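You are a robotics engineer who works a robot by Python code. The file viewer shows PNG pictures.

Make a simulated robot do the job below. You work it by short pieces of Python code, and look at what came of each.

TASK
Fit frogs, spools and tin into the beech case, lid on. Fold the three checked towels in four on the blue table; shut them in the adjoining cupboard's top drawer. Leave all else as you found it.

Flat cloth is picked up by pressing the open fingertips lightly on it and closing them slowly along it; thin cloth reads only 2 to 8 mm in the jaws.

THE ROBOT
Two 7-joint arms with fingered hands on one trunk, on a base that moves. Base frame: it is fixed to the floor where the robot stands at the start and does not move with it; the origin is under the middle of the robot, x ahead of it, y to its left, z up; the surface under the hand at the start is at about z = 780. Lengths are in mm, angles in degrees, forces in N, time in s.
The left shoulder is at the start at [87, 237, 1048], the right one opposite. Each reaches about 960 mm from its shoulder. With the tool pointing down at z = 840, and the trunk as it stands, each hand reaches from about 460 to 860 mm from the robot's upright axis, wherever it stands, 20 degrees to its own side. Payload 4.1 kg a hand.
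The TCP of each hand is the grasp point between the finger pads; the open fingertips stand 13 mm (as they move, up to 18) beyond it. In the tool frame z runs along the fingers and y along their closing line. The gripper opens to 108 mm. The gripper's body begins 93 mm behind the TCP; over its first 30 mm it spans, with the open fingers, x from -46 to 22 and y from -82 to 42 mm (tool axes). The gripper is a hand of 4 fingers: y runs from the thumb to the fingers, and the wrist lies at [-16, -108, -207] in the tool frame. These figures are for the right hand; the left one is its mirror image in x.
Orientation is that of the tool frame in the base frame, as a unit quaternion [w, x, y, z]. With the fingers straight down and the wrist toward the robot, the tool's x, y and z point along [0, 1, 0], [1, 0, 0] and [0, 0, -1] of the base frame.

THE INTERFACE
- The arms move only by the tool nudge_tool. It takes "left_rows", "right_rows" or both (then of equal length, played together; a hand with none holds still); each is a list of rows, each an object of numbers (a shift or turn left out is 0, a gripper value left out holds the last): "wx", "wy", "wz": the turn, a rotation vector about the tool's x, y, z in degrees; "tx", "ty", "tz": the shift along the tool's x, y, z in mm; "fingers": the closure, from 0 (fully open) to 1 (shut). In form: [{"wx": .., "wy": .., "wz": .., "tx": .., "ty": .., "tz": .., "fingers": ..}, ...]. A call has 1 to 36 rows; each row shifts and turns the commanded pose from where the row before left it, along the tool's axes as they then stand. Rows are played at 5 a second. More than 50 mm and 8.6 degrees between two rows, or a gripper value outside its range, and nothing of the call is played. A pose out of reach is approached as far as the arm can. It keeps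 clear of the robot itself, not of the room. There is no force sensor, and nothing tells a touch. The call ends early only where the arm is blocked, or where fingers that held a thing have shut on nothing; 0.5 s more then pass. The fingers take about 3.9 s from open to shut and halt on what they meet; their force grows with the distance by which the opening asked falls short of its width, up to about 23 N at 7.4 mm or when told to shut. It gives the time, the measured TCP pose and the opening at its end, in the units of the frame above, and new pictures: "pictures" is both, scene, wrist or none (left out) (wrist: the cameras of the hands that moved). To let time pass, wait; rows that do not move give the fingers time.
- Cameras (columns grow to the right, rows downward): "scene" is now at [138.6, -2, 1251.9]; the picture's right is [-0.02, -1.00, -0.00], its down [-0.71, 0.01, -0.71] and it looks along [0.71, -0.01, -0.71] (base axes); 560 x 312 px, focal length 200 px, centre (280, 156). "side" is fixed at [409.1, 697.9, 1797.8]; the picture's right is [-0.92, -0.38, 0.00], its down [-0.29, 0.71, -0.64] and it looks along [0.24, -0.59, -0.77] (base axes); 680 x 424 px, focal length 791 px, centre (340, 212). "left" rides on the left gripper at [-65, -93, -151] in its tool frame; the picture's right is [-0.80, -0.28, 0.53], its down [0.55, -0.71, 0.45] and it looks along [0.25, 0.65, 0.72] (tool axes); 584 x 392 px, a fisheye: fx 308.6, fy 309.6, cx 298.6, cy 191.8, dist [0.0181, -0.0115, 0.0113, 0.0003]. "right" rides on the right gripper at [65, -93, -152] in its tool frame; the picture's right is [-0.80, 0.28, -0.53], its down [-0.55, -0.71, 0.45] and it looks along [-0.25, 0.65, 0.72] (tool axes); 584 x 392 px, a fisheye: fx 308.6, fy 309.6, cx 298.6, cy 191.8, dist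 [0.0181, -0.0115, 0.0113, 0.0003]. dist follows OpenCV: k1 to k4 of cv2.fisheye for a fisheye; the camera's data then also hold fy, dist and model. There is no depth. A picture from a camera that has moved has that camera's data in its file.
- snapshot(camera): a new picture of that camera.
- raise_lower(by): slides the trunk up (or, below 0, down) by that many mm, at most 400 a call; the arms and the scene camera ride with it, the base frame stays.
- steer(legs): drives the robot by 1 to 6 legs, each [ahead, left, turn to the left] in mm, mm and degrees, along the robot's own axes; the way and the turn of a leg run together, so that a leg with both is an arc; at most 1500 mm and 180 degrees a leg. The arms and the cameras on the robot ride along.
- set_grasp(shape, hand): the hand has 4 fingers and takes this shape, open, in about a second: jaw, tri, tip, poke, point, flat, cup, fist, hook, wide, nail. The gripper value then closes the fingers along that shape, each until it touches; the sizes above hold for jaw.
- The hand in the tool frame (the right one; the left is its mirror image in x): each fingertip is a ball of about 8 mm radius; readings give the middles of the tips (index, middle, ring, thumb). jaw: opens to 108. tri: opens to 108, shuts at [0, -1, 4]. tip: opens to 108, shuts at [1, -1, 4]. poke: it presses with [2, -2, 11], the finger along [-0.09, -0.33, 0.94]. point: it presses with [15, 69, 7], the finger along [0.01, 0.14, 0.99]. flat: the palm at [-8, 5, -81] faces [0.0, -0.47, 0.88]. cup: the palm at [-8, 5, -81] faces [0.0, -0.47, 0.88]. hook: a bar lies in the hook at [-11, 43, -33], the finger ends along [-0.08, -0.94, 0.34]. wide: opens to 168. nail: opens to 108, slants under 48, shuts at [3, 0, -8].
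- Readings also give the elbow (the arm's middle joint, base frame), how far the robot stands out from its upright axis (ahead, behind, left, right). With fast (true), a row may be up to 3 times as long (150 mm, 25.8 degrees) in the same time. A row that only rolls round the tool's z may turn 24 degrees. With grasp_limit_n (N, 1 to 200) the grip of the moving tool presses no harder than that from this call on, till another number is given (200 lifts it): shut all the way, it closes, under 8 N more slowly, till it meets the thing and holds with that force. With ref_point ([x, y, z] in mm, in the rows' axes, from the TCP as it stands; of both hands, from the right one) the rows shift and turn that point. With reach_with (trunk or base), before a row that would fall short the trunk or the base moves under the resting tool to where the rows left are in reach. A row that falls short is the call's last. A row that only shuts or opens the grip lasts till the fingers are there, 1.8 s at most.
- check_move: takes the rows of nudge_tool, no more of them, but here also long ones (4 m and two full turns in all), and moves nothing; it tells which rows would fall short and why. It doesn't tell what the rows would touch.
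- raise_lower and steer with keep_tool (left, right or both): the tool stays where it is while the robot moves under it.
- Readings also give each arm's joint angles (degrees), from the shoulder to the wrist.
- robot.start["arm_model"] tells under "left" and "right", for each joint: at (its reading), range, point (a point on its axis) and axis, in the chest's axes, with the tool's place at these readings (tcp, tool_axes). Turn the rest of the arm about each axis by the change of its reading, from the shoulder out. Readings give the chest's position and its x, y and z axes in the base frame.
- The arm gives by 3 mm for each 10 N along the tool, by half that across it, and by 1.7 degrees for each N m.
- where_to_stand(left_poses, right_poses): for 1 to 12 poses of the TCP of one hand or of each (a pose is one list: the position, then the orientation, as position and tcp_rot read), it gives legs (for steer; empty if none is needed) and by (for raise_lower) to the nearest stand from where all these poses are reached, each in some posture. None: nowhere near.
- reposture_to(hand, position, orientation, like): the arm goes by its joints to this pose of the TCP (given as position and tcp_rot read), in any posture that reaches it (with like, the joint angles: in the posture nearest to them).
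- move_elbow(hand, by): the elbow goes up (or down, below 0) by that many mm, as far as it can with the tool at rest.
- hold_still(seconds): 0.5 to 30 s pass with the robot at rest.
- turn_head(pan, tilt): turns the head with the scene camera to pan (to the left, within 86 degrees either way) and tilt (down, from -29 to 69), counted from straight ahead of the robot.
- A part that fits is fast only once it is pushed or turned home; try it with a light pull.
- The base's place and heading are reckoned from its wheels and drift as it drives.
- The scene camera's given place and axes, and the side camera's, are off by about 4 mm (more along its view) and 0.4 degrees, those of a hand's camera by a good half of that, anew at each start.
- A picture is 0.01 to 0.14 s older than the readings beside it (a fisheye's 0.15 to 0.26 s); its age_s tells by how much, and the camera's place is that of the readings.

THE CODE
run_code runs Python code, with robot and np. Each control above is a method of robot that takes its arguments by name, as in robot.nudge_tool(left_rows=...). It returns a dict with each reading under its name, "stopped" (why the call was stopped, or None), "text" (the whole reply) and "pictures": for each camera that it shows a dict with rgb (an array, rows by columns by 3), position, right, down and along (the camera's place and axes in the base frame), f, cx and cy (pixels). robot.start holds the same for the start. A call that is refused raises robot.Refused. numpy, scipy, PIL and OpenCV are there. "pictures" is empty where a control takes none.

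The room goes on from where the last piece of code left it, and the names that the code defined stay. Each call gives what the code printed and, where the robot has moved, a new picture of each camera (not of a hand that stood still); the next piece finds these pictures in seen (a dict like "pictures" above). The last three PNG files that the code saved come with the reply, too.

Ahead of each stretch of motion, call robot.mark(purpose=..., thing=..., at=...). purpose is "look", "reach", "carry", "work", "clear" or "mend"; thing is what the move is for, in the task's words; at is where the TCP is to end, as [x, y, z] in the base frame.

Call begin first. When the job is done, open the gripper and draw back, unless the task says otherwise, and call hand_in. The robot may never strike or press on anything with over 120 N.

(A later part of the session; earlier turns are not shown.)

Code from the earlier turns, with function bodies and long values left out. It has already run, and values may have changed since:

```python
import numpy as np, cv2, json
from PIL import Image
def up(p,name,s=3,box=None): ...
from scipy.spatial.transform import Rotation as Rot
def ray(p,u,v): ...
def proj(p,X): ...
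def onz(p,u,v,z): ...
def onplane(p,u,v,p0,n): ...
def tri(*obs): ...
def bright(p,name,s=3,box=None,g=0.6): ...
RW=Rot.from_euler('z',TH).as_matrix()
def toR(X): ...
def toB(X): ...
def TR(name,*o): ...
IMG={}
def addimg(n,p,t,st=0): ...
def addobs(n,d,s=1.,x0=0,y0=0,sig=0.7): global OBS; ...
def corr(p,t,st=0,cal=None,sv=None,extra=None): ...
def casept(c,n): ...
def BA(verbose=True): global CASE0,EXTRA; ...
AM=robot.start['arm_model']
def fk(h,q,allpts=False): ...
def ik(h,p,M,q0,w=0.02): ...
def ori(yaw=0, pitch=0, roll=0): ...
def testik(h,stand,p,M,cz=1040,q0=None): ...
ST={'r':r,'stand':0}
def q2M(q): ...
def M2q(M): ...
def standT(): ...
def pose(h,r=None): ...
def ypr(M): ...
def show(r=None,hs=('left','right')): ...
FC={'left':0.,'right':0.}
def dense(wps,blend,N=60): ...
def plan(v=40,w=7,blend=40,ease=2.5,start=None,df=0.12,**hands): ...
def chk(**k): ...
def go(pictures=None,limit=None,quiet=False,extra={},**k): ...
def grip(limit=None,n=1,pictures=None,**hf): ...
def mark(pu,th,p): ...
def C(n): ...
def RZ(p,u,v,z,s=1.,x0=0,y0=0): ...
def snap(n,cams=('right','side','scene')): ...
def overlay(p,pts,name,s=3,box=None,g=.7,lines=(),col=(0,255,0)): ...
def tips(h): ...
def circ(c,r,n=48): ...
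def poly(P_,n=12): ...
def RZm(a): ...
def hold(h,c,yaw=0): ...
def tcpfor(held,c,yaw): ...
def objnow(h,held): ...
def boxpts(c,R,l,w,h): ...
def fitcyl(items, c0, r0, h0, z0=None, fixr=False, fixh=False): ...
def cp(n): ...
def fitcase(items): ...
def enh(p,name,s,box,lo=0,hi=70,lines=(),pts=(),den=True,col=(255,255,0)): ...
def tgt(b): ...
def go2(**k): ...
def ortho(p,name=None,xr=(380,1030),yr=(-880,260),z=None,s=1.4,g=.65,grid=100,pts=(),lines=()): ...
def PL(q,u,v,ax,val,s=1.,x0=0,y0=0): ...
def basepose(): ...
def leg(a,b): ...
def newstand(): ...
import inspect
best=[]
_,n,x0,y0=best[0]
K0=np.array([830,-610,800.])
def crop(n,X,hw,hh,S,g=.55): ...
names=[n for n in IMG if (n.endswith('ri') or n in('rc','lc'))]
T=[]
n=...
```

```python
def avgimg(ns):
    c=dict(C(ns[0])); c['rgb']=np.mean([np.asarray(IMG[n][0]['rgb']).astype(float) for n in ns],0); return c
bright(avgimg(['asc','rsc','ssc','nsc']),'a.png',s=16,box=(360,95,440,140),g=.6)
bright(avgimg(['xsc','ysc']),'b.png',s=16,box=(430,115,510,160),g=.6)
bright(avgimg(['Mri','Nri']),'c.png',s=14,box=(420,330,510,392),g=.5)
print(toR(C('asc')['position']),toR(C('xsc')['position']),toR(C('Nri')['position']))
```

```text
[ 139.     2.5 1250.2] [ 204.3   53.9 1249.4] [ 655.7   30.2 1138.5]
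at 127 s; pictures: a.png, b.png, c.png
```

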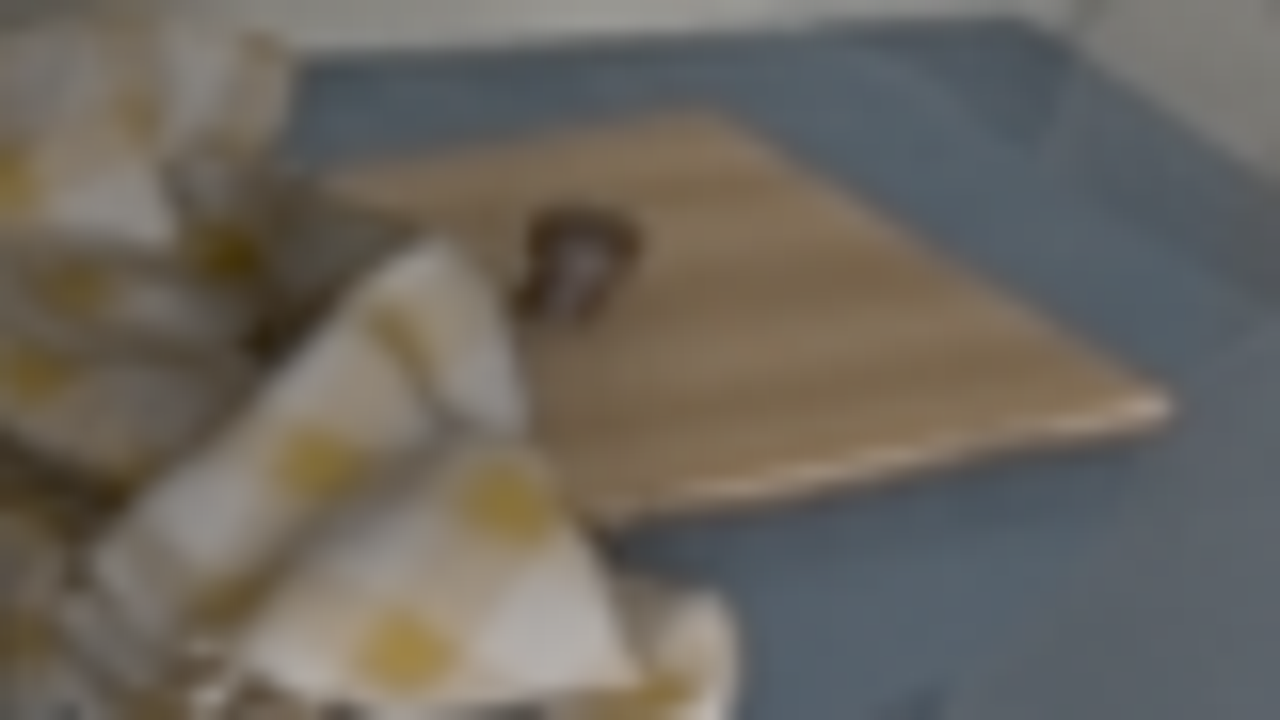

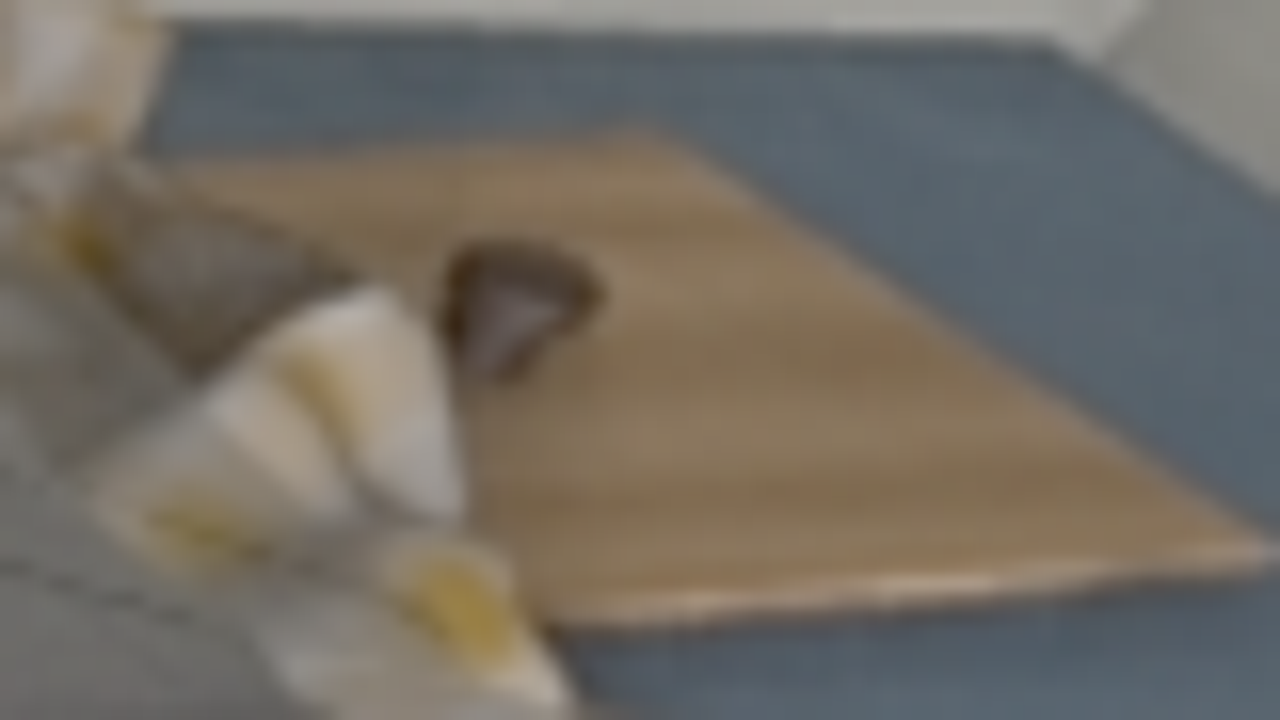

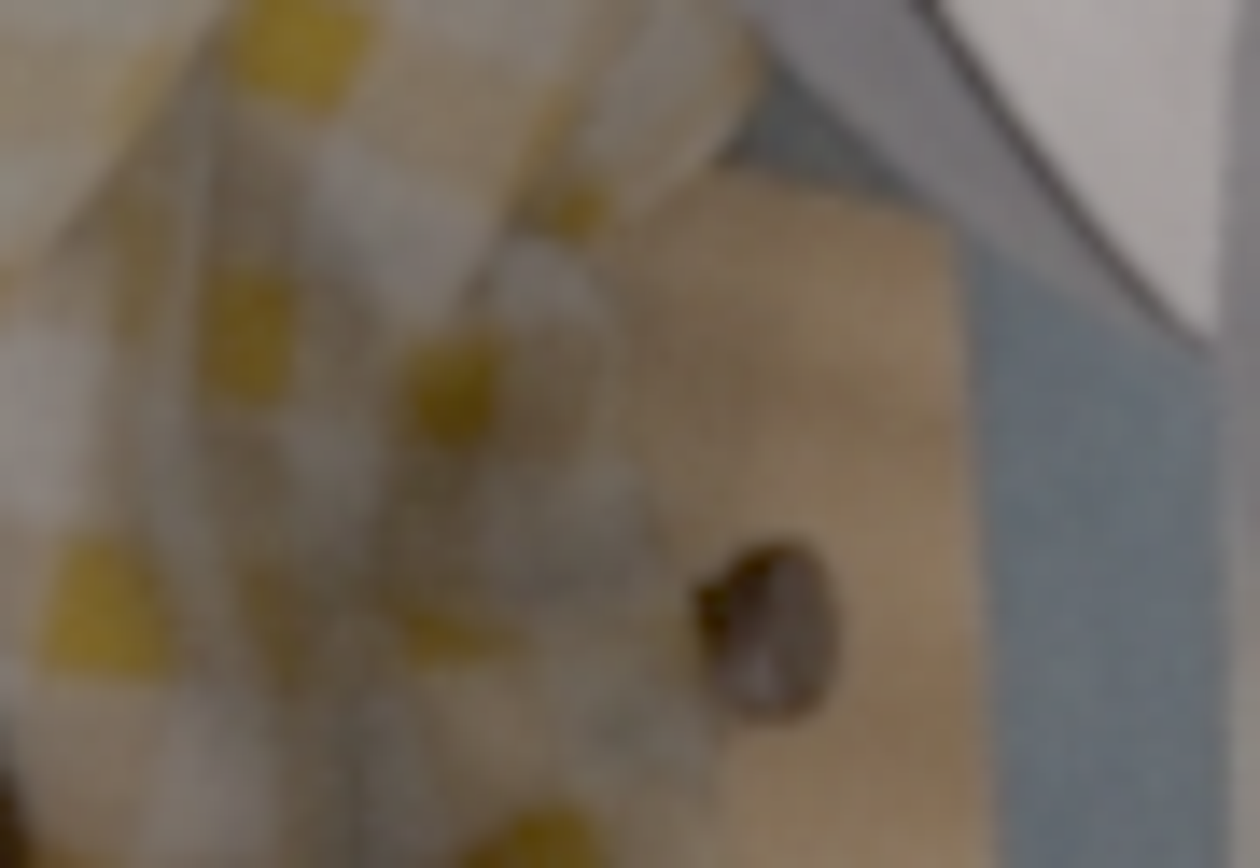

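```python
def T3(*obs):
    X,e=tri(*[(C(n),u/s+x0,v/s+y0) for n,u,v,s,x0,y0 in obs]); return toR(X).round(1),e
a=(16,360,95);b=(16,430,115);c=(14,420,330)
print('knob top',T3(('asc',585,228)+a,('xsc',532,270)+b,('Nri',795,628)+c))
print('far right',T3(('asc',712,106)+a,('xsc',645,125)+b,('Nri',958,228)+c))
print('near right',T3(('asc',1172,398)+a,('xsc',1285,542)+b,('iri',1015,1055,3.4,200,60)))
for z in (790,793,796):
    print(z,RZ(C('asc'),712,106,z,*a),RZ(C('asc'),1172,398,z,*a),RZ(C('asc'),620,500,z,*a),RZ(C('asc'),340,178,z,*a),RZ(C('xsc'),560,603,z,*b),RZ(C('xsc'),1285,542,z,*b),RZ(C('iri'),1015,1055,z,3.4,200,60),RZ(C('iri'),810,955,z,3.4,200,60))
print(AM['right']['range'] if 'range' in AM['right'] else AM['right'].keys())
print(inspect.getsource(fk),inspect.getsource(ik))
```

```text
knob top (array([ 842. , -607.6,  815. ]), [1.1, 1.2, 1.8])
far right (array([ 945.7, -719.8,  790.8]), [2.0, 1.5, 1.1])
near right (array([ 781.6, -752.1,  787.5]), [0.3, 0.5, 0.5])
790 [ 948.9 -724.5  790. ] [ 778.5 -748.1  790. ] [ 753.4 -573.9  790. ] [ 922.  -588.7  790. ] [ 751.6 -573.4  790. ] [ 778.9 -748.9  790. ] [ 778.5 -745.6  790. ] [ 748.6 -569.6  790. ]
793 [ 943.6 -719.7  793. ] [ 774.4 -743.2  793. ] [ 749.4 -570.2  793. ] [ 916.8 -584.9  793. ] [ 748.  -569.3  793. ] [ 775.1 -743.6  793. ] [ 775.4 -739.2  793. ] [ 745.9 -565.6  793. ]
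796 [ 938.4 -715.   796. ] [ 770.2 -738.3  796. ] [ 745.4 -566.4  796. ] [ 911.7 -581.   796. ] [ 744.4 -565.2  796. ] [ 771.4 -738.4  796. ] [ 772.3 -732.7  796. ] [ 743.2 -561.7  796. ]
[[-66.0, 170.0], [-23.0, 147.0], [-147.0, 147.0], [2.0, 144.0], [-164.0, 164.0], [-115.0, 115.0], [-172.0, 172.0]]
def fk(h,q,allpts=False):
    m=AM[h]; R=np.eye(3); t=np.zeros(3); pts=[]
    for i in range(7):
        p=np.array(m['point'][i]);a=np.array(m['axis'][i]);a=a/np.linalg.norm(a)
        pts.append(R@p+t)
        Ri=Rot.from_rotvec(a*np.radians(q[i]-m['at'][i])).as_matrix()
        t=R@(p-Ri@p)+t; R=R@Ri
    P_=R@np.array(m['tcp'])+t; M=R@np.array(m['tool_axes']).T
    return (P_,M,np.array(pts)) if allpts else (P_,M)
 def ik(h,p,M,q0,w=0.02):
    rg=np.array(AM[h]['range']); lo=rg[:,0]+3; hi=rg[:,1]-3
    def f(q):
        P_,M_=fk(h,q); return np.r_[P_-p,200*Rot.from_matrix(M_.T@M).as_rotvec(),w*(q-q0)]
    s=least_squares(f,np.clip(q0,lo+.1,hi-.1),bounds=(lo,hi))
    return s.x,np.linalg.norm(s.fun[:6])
at 127 s; pictures: none, as the robot has not moved
```

```python
print('peak',T3(('asc',435,240)+a,('xsc',370,290)+b,('bri',476.5,69,1,0,0)))
bp=basepose(); print(bp)
q0=np.array([70,40,-40,80,66,-88,47.])
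for h in ('right',):
    for j4 in (2,5,10,20,30,140,144):
        q=q0.copy();q[3]=j4; pts=fk(h,q,True)[2]; print(j4,np.linalg.norm(pts[5]-pts[1]).round(),end='; ')
print()
for yaw in (-1.5,5,15):
    for z in (845,890):
        q,e,pts=testik('right',bp,(764,59,z),ori(yaw),1150,q0); print(yaw,z,q.round(),round(e,1),pts[3].round(),pts[5].round(),np.linalg.norm(pts[5]-pts[1]).round())
q,e,pts=testik('right',bp,(844,-611,802),ori(8.6),1150,q0); print(q.round(),e,pts[3].round(),pts[1].round())
print(robot.where_to_stand(right_poses=[list(toB(np.array([764,59,845.])))+list(M2q(ori(-1.5)))])['text'] if 0 else '')
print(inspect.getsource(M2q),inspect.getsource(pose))
```

```text
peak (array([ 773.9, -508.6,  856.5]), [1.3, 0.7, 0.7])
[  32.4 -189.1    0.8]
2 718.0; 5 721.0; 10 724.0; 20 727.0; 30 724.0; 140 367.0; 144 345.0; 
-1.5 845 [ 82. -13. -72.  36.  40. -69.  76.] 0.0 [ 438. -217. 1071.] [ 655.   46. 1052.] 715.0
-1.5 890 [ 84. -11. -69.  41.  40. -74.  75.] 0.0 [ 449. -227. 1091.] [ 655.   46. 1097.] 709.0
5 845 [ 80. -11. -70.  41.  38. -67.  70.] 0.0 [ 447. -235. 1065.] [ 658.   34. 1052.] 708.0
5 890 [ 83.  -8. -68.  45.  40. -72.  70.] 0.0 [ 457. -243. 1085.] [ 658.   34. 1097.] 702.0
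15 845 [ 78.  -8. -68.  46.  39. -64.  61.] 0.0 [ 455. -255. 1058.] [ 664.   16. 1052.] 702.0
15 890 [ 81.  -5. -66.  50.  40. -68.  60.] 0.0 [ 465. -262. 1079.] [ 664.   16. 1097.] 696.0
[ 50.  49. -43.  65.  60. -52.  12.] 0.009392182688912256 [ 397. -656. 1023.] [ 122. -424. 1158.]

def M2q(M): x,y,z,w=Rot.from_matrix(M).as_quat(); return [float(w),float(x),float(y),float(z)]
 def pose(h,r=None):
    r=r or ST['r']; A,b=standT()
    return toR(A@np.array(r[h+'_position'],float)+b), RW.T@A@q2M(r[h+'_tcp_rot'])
at 127 s; pictures: none, as the robot has not moved
```

```python
def armpts(h,q,stand=None,cz=None):
    stand=basepose() if stand is None else stand; cz=ST['r']['chest position'][2] if cz is None else cz
    Rz=Rot.from_euler('z',stand[2],degrees=True).as_matrix(); c=np.array([stand[0],stand[1],cz])+Rz@[5,0,0]
    P_,M,pts=fk(h,q,True); return Rz@P_+c,Rz@M,pts@Rz.T+c
qc=np.array(ST['r']['right_joint angles'])
def simflip(qa,pb,Mb,like):
    qb,e,_=testik('right',bp,pb,Mb,1150,like); print('target',qb.round(),round(e,1))
    pa=armpts('right',qa)[0]
    for t in np.linspace(0,1,11):
        P_,M,pts=armpts('right',qa+(qb-qa)*t); d=np.array(pb)-pa; s=np.clip((P_-pa)@d/(d@d),0,1)
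        print(round(t,1),P_.round(),'dev',np.linalg.norm(P_-pa-s*d).round(),'wr',pts[5].round(),'el',pts[3].round())
    return qb
qb=simflip(qc,(700,-620,930),ori(8.6),np.array([50,49,-43,85,60,-60,20.]))
qa,e,_=testik('right',bp,(640,-250,980),ori(-15),1150,qc); print(qa.round(),e)
qb=simflip(qa,(640,-600,950),ori(8.6),np.array([40,49,-43,105,60,-70,20.]))
```

```text
target [ 36.  74. -32. 107.  63. -63.  31.] 0.0
0.0 [755. -35. 999.] dev 0.0 wr [ 635.  -52. 1199.] el [ 505. -356. 1149.]
0.1 [ 726.    3. 1018.] dev 52.0 wr [ 646. -114. 1205.] el [ 509. -407. 1128.]
0.2 [ 710.   11. 1087.] dev 109.0 wr [ 656. -181. 1210.] el [ 505. -458. 1108.]
0.3 [ 722.  -28. 1177.] dev 181.0 wr [ 664. -252. 1212.] el [ 493. -508. 1089.]
0.4 [ 762. -114. 1252.] dev 261.0 wr [ 669. -325. 1211.] el [ 474. -557. 1073.]
0.5 [ 817. -232. 1285.] dev 316.0 wr [ 670. -396. 1206.] el [ 450. -603. 1062.]
0.6 [ 864. -359. 1263.] dev 329.0 wr [ 665. -464. 1197.] el [ 420. -645. 1055.]
0.7 [ 883. -471. 1194.] dev 295.0 wr [ 656. -526. 1184.] el [ 386. -684. 1055.]
0.8 [ 862. -553. 1098.] dev 221.0 wr [ 641. -578. 1169.] el [ 350. -718. 1060.]
0.9 [ 799. -601. 1003.] dev 119.0 wr [ 620. -621. 1153.] el [ 313. -746. 1071.]
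1.0 [ 700. -620.  930.] dev 0.0 wr [ 596. -652. 1137.] el [ 277. -769. 1089.]
[  72.   39.  -48.  106. -134.  108. -101.] 0.008543999765990143
target [ 25.  74. -18. 120.  61. -71.  35.] 0.0
0.0 [ 640. -250.  980.] dev 0.0 wr [ 531. -238. 1187.] el [ 481. -559. 1111.]
0.1 [ 589. -191.  985.] dev 78.0 wr [ 526. -278. 1193.] el [ 465. -589. 1093.]
0.2 [ 544. -148. 1043.] dev 154.0 wr [ 525. -320. 1201.] el [ 446. -618. 1078.]
0.3 [ 531. -141. 1137.] dev 220.0 wr [ 526. -364. 1209.] el [ 423. -645. 1065.]
0.4 [ 563. -178. 1231.] dev 273.0 wr [ 530. -409. 1214.] el [ 399. -671. 1056.]
0.5 [ 629. -252. 1289.] dev 310.0 wr [ 536. -454. 1215.] el [ 373. -694. 1049.]
0.6 [ 703. -348. 1290.] dev 324.0 wr [ 541. -498. 1212.] el [ 346. -716. 1047.]
0.7 [ 757. -444. 1233.] dev 293.0 wr [ 545. -539. 1204.] el [ 319. -736. 1047.]
0.8 [ 767. -522. 1137.] dev 220.0 wr [ 546. -576. 1191.] el [ 291. -753. 1051.]
0.9 [ 726. -574. 1033.] dev 117.0 wr [ 543. -607. 1175.] el [ 264. -768. 1059.]
1.0 [ 640. -600.  950.] dev 0.0 wr [ 536. -632. 1157.] el [ 238. -781. 1070.]
at 127 s; pictures: none, as the robot has not moved
```

```python
mark('reach','lid',(844,-611,802))
r=robot.set_grasp(shape='tri',hand='right'); ST['r']=r; FC['right']=0
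r=go2(right=[((770,-500,930),ori(6),.35),((842,-611,858),ori(8.6),.5)],v=45,blend=90)
snap('O')
bright(IMG['Ori'][0],'a.png',s=2.4,g=.55)
bright(IMG['Osc'][0],'b.png',s=8,box=(270,80,420,180),g=.55)
```

```text
NOT MOVED: right hand would fall short: row 15, 16, 17 (row 15: joint 7 at its end (1 is at the shoulder); short by 23.0 mm and 1.0 degrees; another posture of the arm reaches the last pose; with reach_with the robot looks for a place from which the rows are in reach)
right fingertips at the last pose, as now bent (base frame): [[631.0, -871.0, 853.0], [630.0, -889.0, 854.0], [561.0, -892.0, 918.0], [516.0, 
Traceback (most recent call last):
  File "code77", line 3, in <module>
    r=go2(right=[((770,-500,930),ori(6),.35),((842,-611,858),ori(8.6),.5)],v=45,blend=90)
  File "code47", line 5, in go2
    if 'every row is in reach' not in t: print('NOT MOVED:',t[:400]); raise RuntimeError('out of reach')
                                                                      ^^^^^^^^^^^^^^^^^^^^^^^^^^^^^^^^^^
RuntimeError: out of reach
at 128 s; pictures: scene, right, side
```

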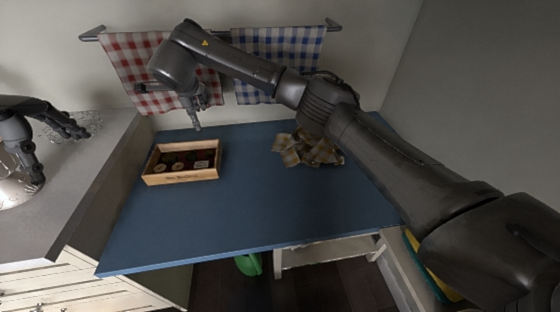

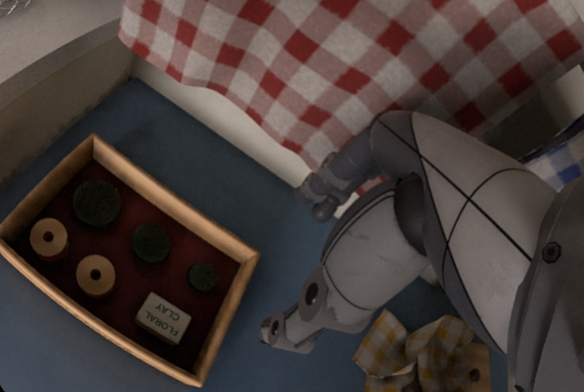

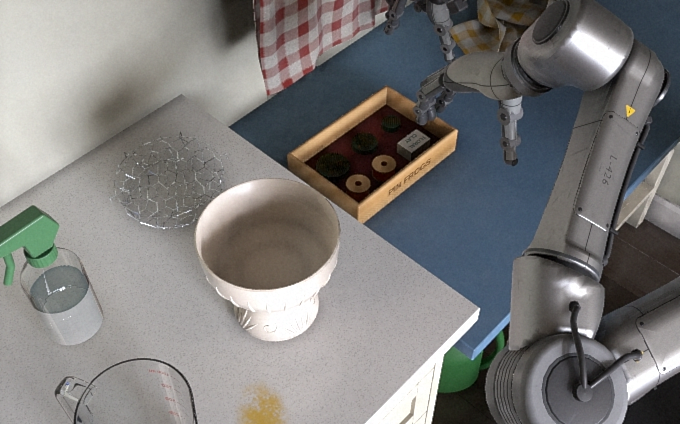

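```python
mark('reach','lid',(844,-611,802))
r=go2(right=[((630,-230,1010),ori(0,10),.5)],v=45,ease=1.5)
E=np.array([630,-590,990.]); ME=ori(8.6,0)
qb,e,_=testik('right',basepose(),E,ME,1150,np.array([30,65,-25,115,61,-75,35.])); print(qb.round(),e)
try:
    r=robot.reposture_to(hand='right',position=[float(x) for x in toB(E)],orientation=M2q(RW@ME),like=[float(x) for x in qb]); ST['r']=r; print(r['text'][:300]); show()
except robot.Refused as ex: print('refused',ex)
```

```text
right [ 629.  -230.6 1009.7] ypr [ 0.1  9.8 -0.1] w 50.6 q [  76.9   43.7  -53.3  115.5 -134.1   98.6 -103.3] elb [ 478.6 -578.4 1153. ]
t 130.7 stopped None chest [  37.1 -190.  1152.1]
[ 27.  75. -15. 123.  64. -76.  37.] 0.0022972289633950453
time: 135.6
left_position: [535.2, -31.8, 1091.0]
left_tcp_rot: [-0.001, 0.817, 0.576, -0.001]
left_grip_width: 107.5
left_shape: jaw
left_fingertips: [[-9.0, 60.0, 4.8], [10.2, 62.4, 4.5], [27.8, 62.3, 0.0], [7.2, -60.2, 2.4]]
left_joint angles: [32.5, 80.2, -1.1, 144.2, 76.7, -96.7, 61.9]
left_elb
left [ 512.7  156.8 1091. ] ypr [ 0.8 -0.2 -0. ] w 107.5 q [ 32.5  80.2  -1.1 144.2  76.7 -96.7  61.9] elb [ 224.7  414.3 1130. ]
right [ 630.3 -590.4  990.2] ypr [9.  0.2 0. ] w 53.4 q [ 26.6  75.9 -14.  123.5  64.6 -76.   37.3] elb [ 241.2 -786.2 1086. ]
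t 135.6 stopped None chest [  36.2 -191.7 1150.2]
at 136 s; pictures: scene, right, side
```

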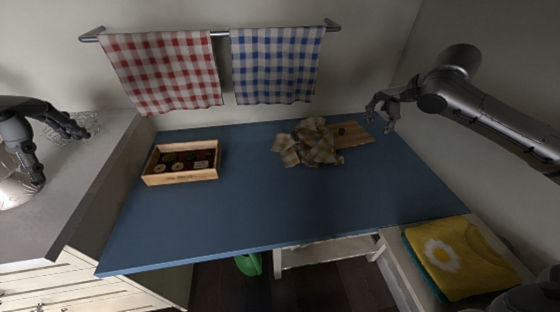

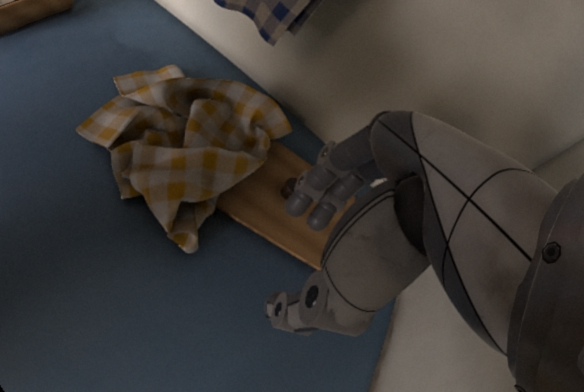

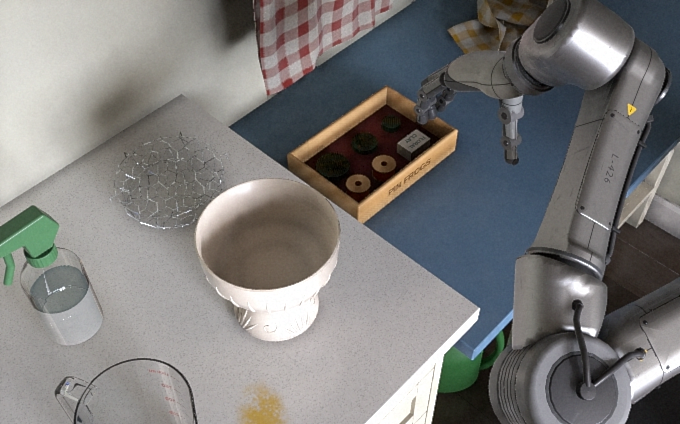

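```python
snap('P')
bright(IMG['Pri'][0],'c.png',s=4.5,box=(60,0,350,280),g=.5)
r=go2(right=[((842,-611,850),ori(12),.5)],v=45)
snap('Q')
bright(IMG['Qri'][0],'a.png',s=2.4,g=.55)
bright(IMG['Qsc'][0],'b.png',s=8,box=(260,70,420,180),g=.55)
```

```text
right [ 841.3 -611.2  849.4] ypr [11.8 -0.3 -0. ] w 53.4 q [ 49.   49.7 -33.2  69.4  58.8 -61.    7.4] elb [ 395.2 -663.9 1025. ]
t 137.8 stopped None chest [  37.2 -191.3 1150.3]
at 138 s; pictures: scene, right, side, c.png, a.png, b.png
```

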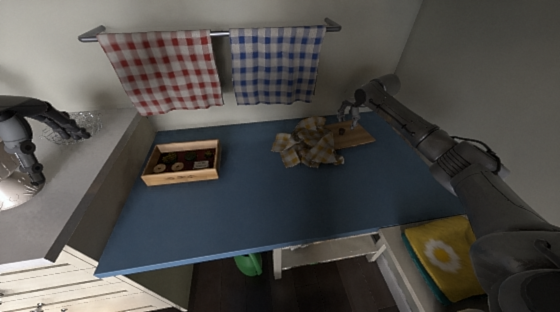

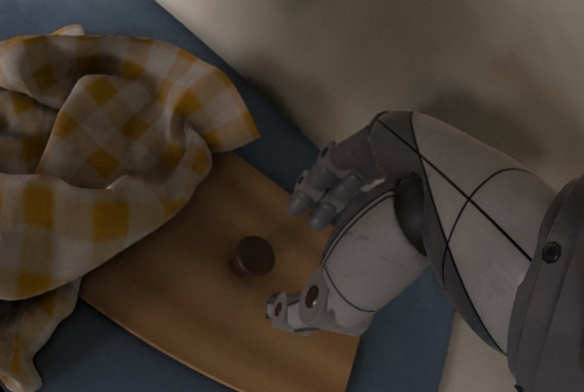

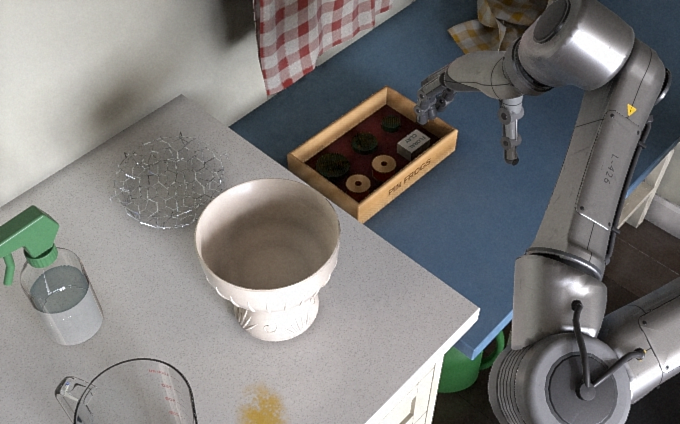

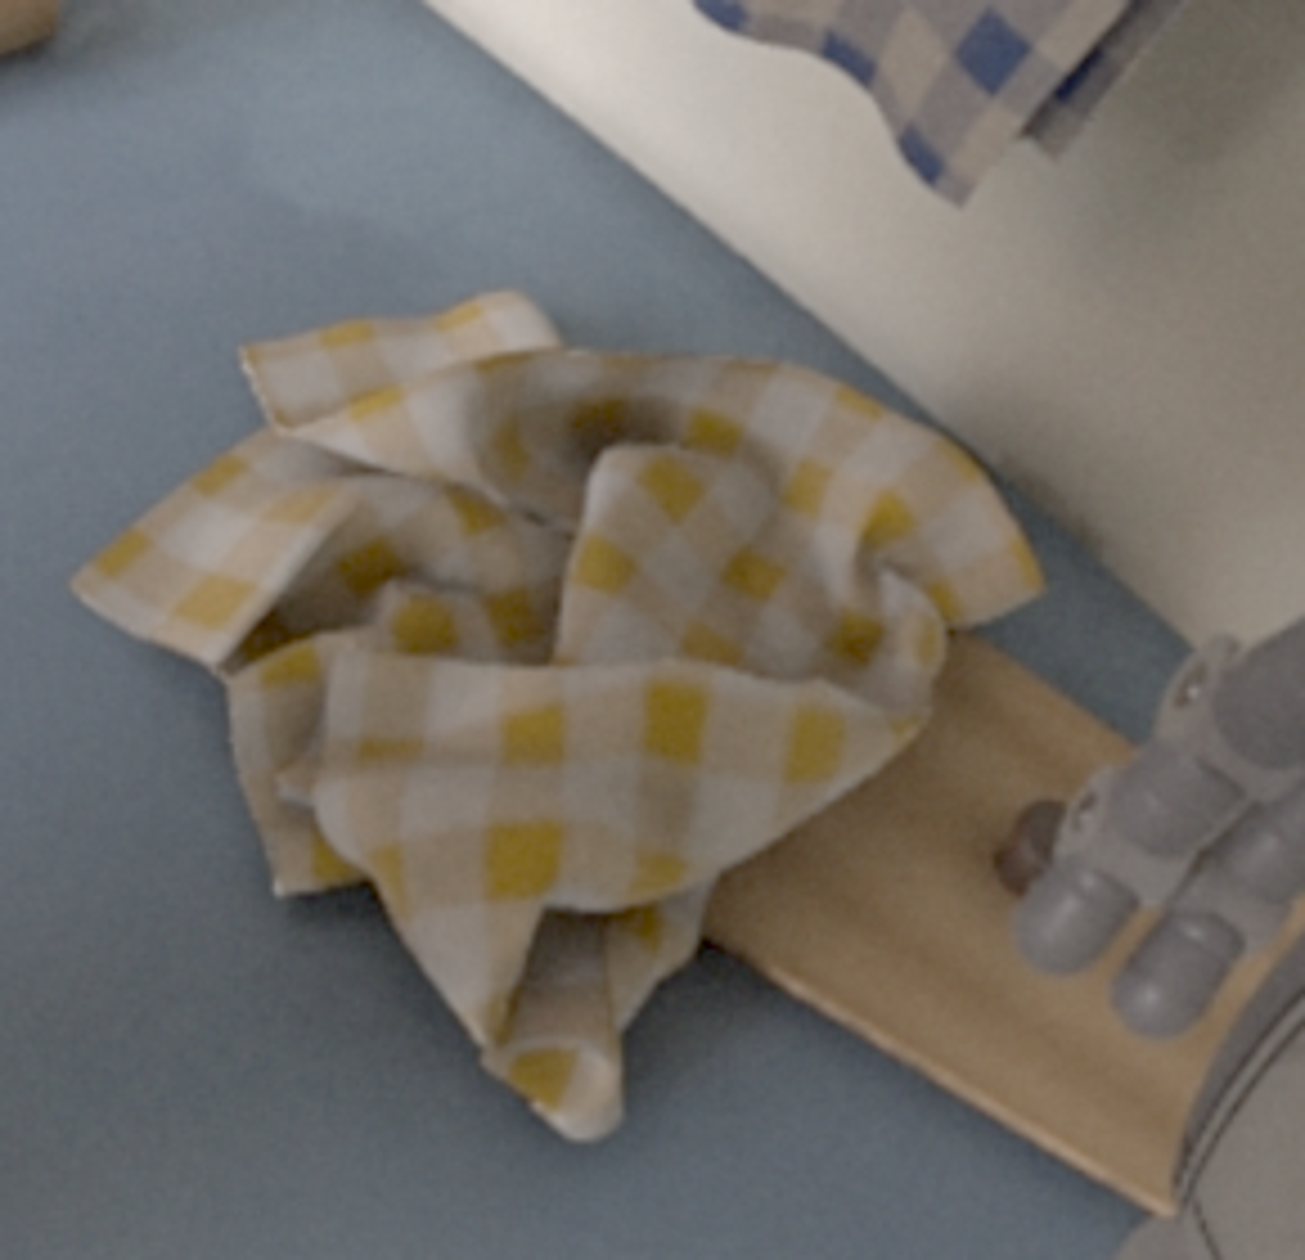

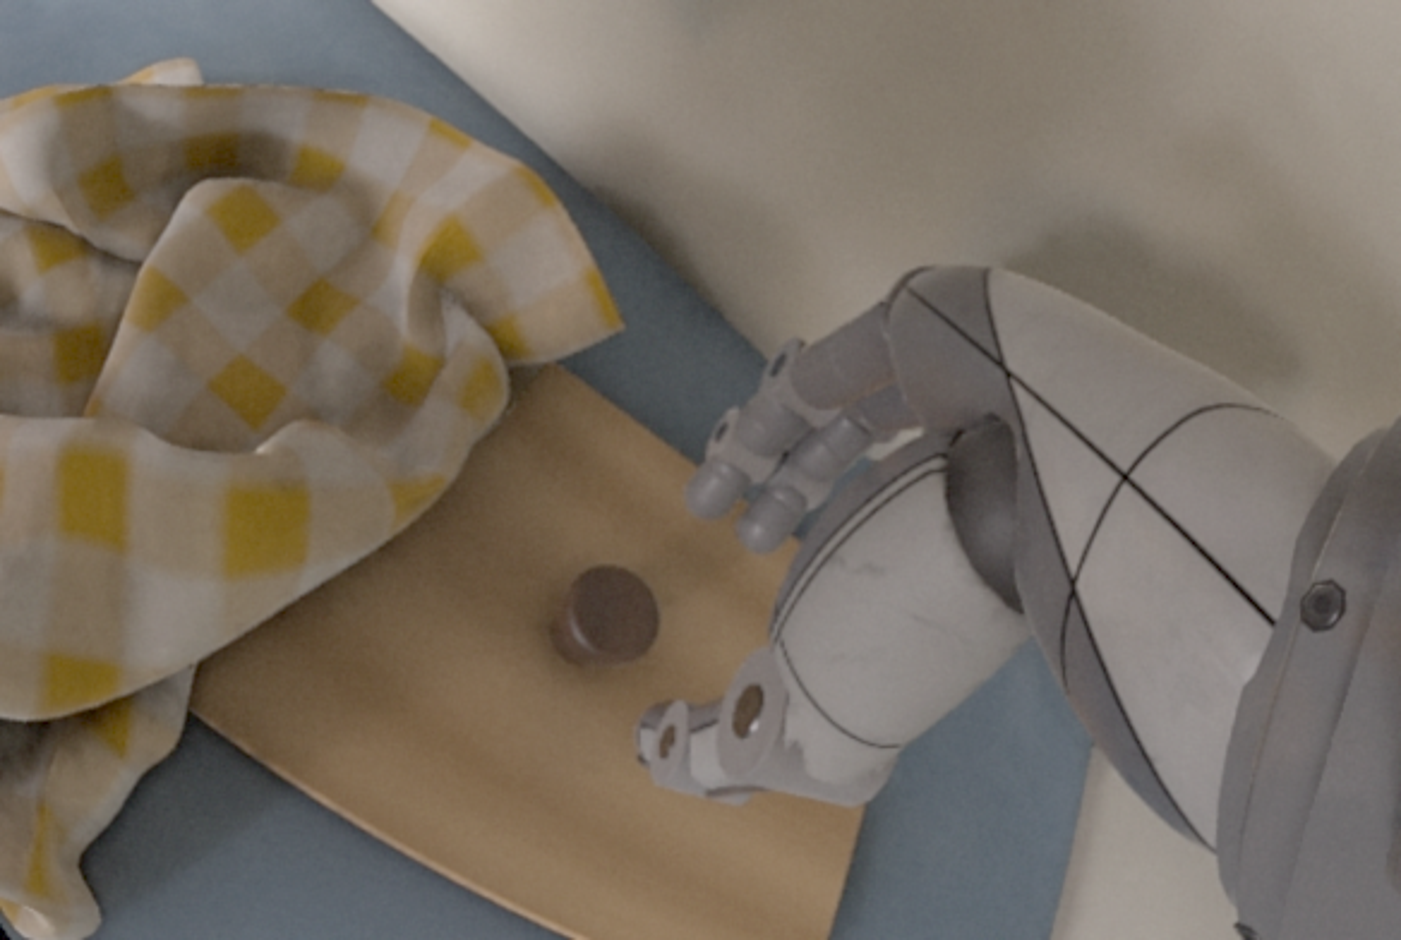

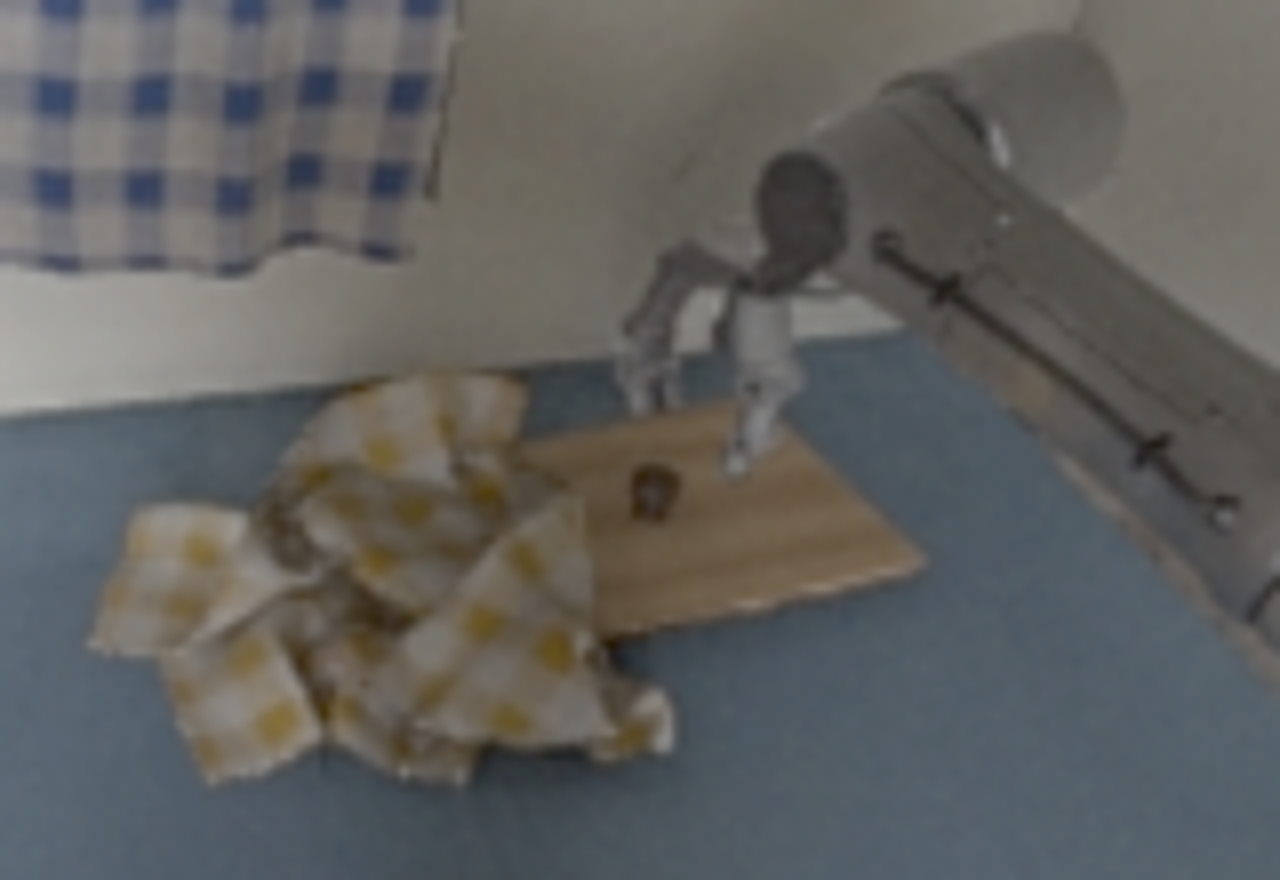

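```python
print('knob',T3(('Qri',613,613,2.4,0,0),('Qsc',657,477,8,260,70)))
print('knob',T3(('Qri',613,613,2.4,0,0),('Nri',795,628,14,420,330),('Qsc',657,477,8,260,70),('xsc',532,270,16,430,115)))
q=C('Qri')
for z in (810,813,816): print(z,RZ(q,613,613,z,2.4),[np.linalg.norm(RZ(q,*uv,z,2.4)-RZ(q,613,613,z,2.4)).round(1) for uv in ((568,613),(659,618),(610,565),(617,661))])
for z in (788,790,792):
    ne=[RZ(q,*uv,z,2.4) for uv in ((197,710),(400,845),(575,935))]; fe=[RZ(q,*uv,z,2.4) for uv in ((560,365),(695,463))]; re=[RZ(q,*uv,z,2.4) for uv in ((862,812),(832,935))]
    Rm=RZm(-8.6)
    print(z,[(Rm@(p-[844,-611,0]))[:2].round(1) for p in ne],[(Rm@(p-[844,-611,0]))[:2].round(1) for p in fe],[(Rm@(p-[844,-611,0]))[:2].round(1) for p in re])
bright(q,'a.png',s=10,box=(215,220,300,300),g=.45)
print(ST['r']['right_fingertips'])
```

```text
knob (array([ 838.8, -597.6,  819.8]), [0.1, 0.1])
knob (array([ 838.1, -598.7,  819.3]), [1.5, 1.9, 1.4, 4.3])
810 [ 844.4 -599.2  810. ] [np.float64(14.5), np.float64(15.5), np.float64(15.2), np.float64(14.6)]
813 [ 842.7 -598.7  813. ] [np.float64(14.2), np.float64(15.3), np.float64(15.0), np.float64(14.4)]
816 [ 841.  -598.2  816. ] [np.float64(14.0), np.float64(15.0), np.float64(14.7), np.float64(14.2)]
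788 [array([-85.5,  95. ]), array([-84.8,  29.8]), array([-84.5, -26.9])] [array([87. , 68.9]), array([88.2,  4.4])] [array([  -2.2, -114.3]), array([ -50.9, -116.6])]
790 [array([-85.6,  94.6]), array([-85. ,  30.1]), array([-84.6, -26. ])] [array([85.3, 68.8]), array([86.5,  4.9])] [array([  -3.1, -112.7]), array([ -51.3, -115. ])]
792 [array([-85.8,  94.3]), array([-85.1,  30.3]), array([-84.7, -25.2])] [array([83.5, 68.7]), array([84.7,  5.4])] [array([  -4.1, -111.1]), array([ -51.8, -113.3])]
[[8.8, 34.0, 3.6], [-10.1, 34.8, 3.9], [-26.7, -7.0, -59.1], [-2.9, -35.2, 2.8]]
at 138 s; pictures: a.png
```

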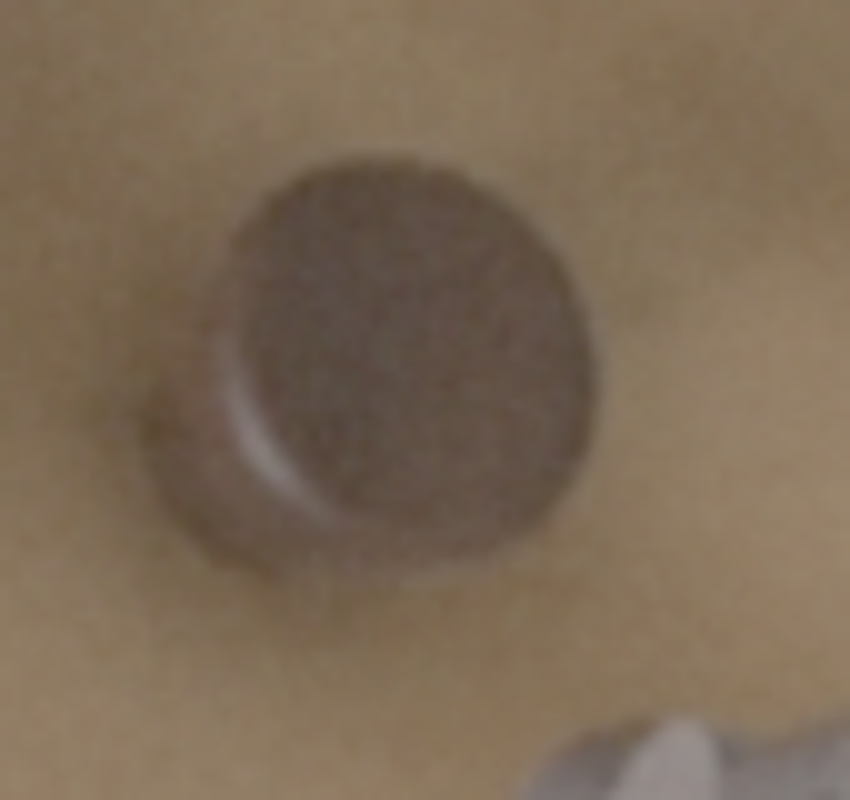

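```python
mark('reach','lid',(840,-598,807))
r=go2(right=[((839.5,-598,835),ori(18),.55),((839.5,-598,807.5),ori(18),.6)],v=[20,15],blend=10)
grip(right=1,limit=20)
snap('R')
bright(IMG['Rri'][0],'a.png',s=2.4,g=.55)
```

```text
right [ 839.8 -598.1  807.7] ypr [17.6  0.1  0.2] w 42.9 q [ 47.4  47.3 -33.7  66.3  61.9 -57.1  -1.1] elb [ 394.9 -654.4 1008. ]
t 139.5 stopped None chest [  37.2 -191.2 1150.2]
right w 14.4 [[10.4, 11.5, 4.4], [-8.5, 12.1, 4.6], [-26.2, -4.7, -71.0], [-0.7, -19.7, 3.2]] [ 839.9 -598.3  807.1] None
at 142 s; pictures: scene, right, side, a.png
```

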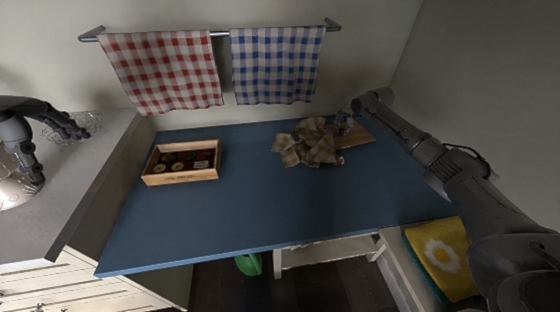

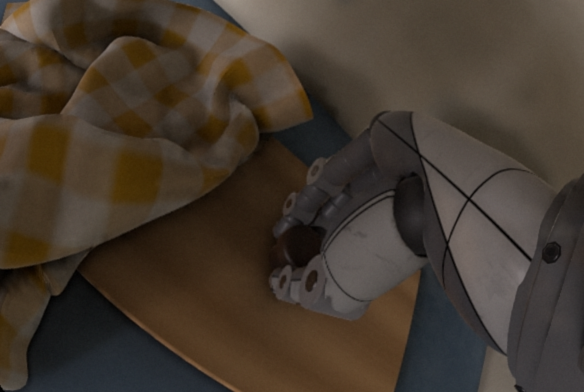

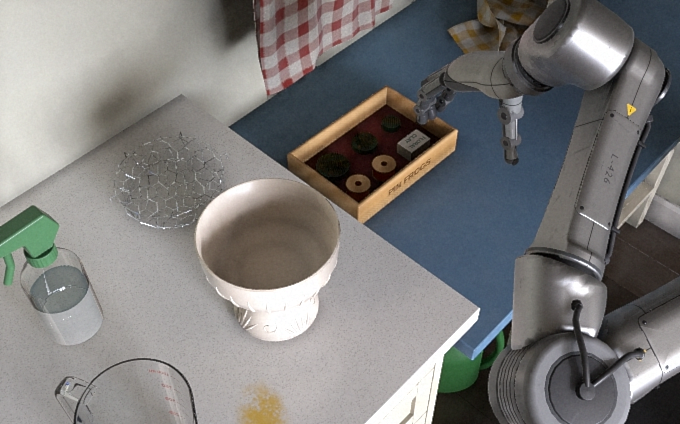

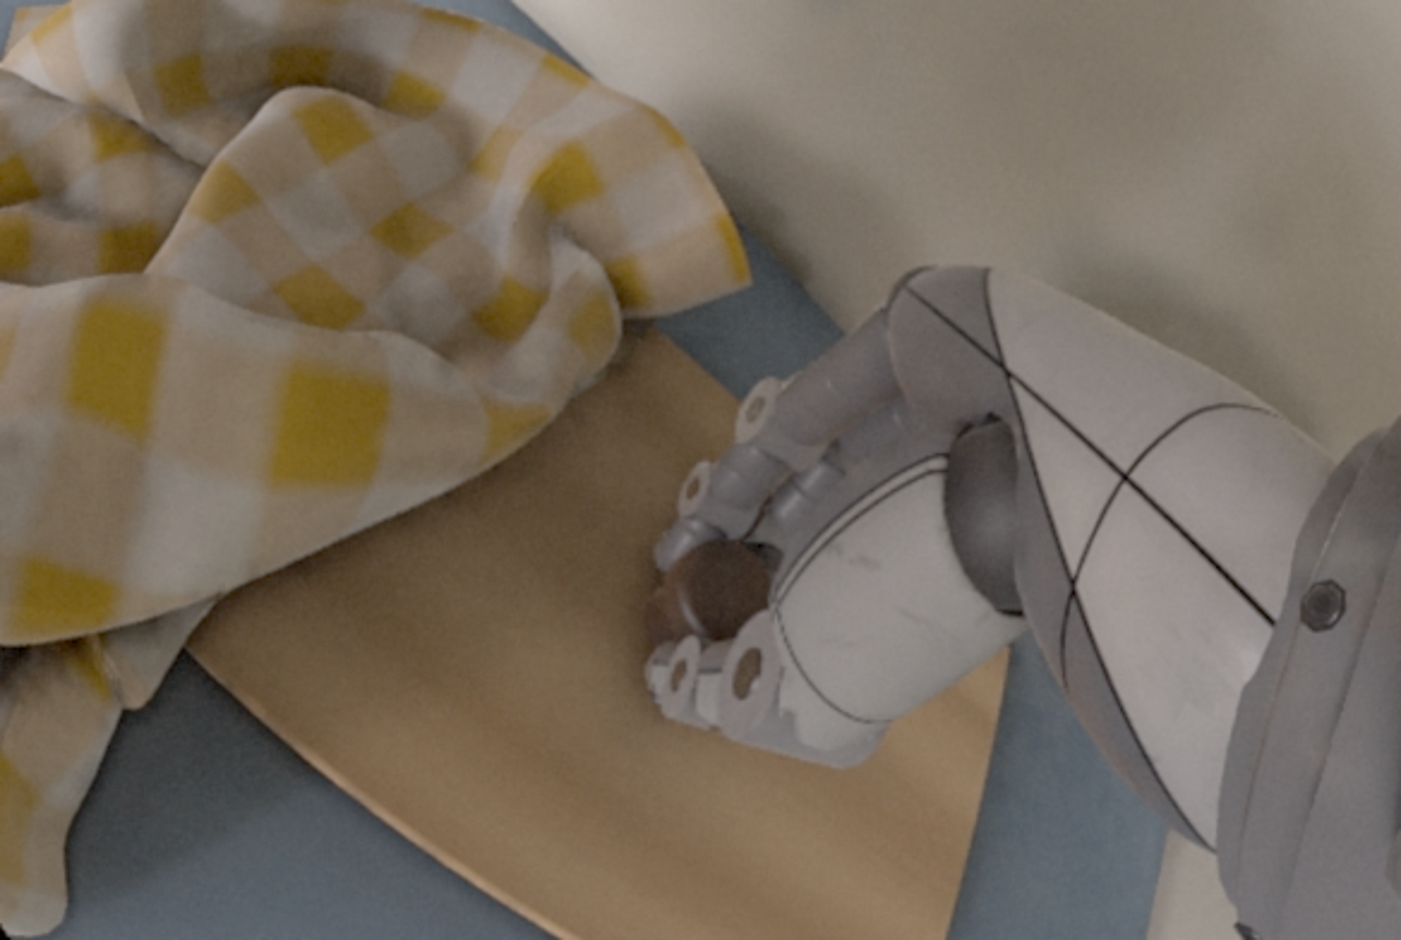

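```python
mark('carry','lid',(764,59,845))
r=go2(right=[((842,-610,815),ori(17)),((845,-690,822),ori(14)),((828,-697,865),ori(12))],v=[15,25,30],blend=20)
snap('S')
bright(IMG['Sri'][0],'a.png',s=2.4,g=.55)
bright(IMG['Ssc'][0],'b.png',s=8,box=(260,70,420,180),g=.55)
print(r['right_fingertips'])
```

```text
right [ 828.3 -697.6  866.3] ypr [12.2  0.  -0.2] w 14.1 q [ 49.1  54.4 -29.4  62.7  66.9 -61.2  -5.1] elb [ 382.4 -686.8 1046. ]
t 144.4 stopped None chest [  37.6 -191.8 1150.3]
[[10.4, 11.5, 4.4], [-8.5, 12.1, 4.6], [-26.2, -4.2, -70.5], [-0.8, -17.3, 2.4]]
at 145 s; pictures: scene, right, side, a.png, b.png
```

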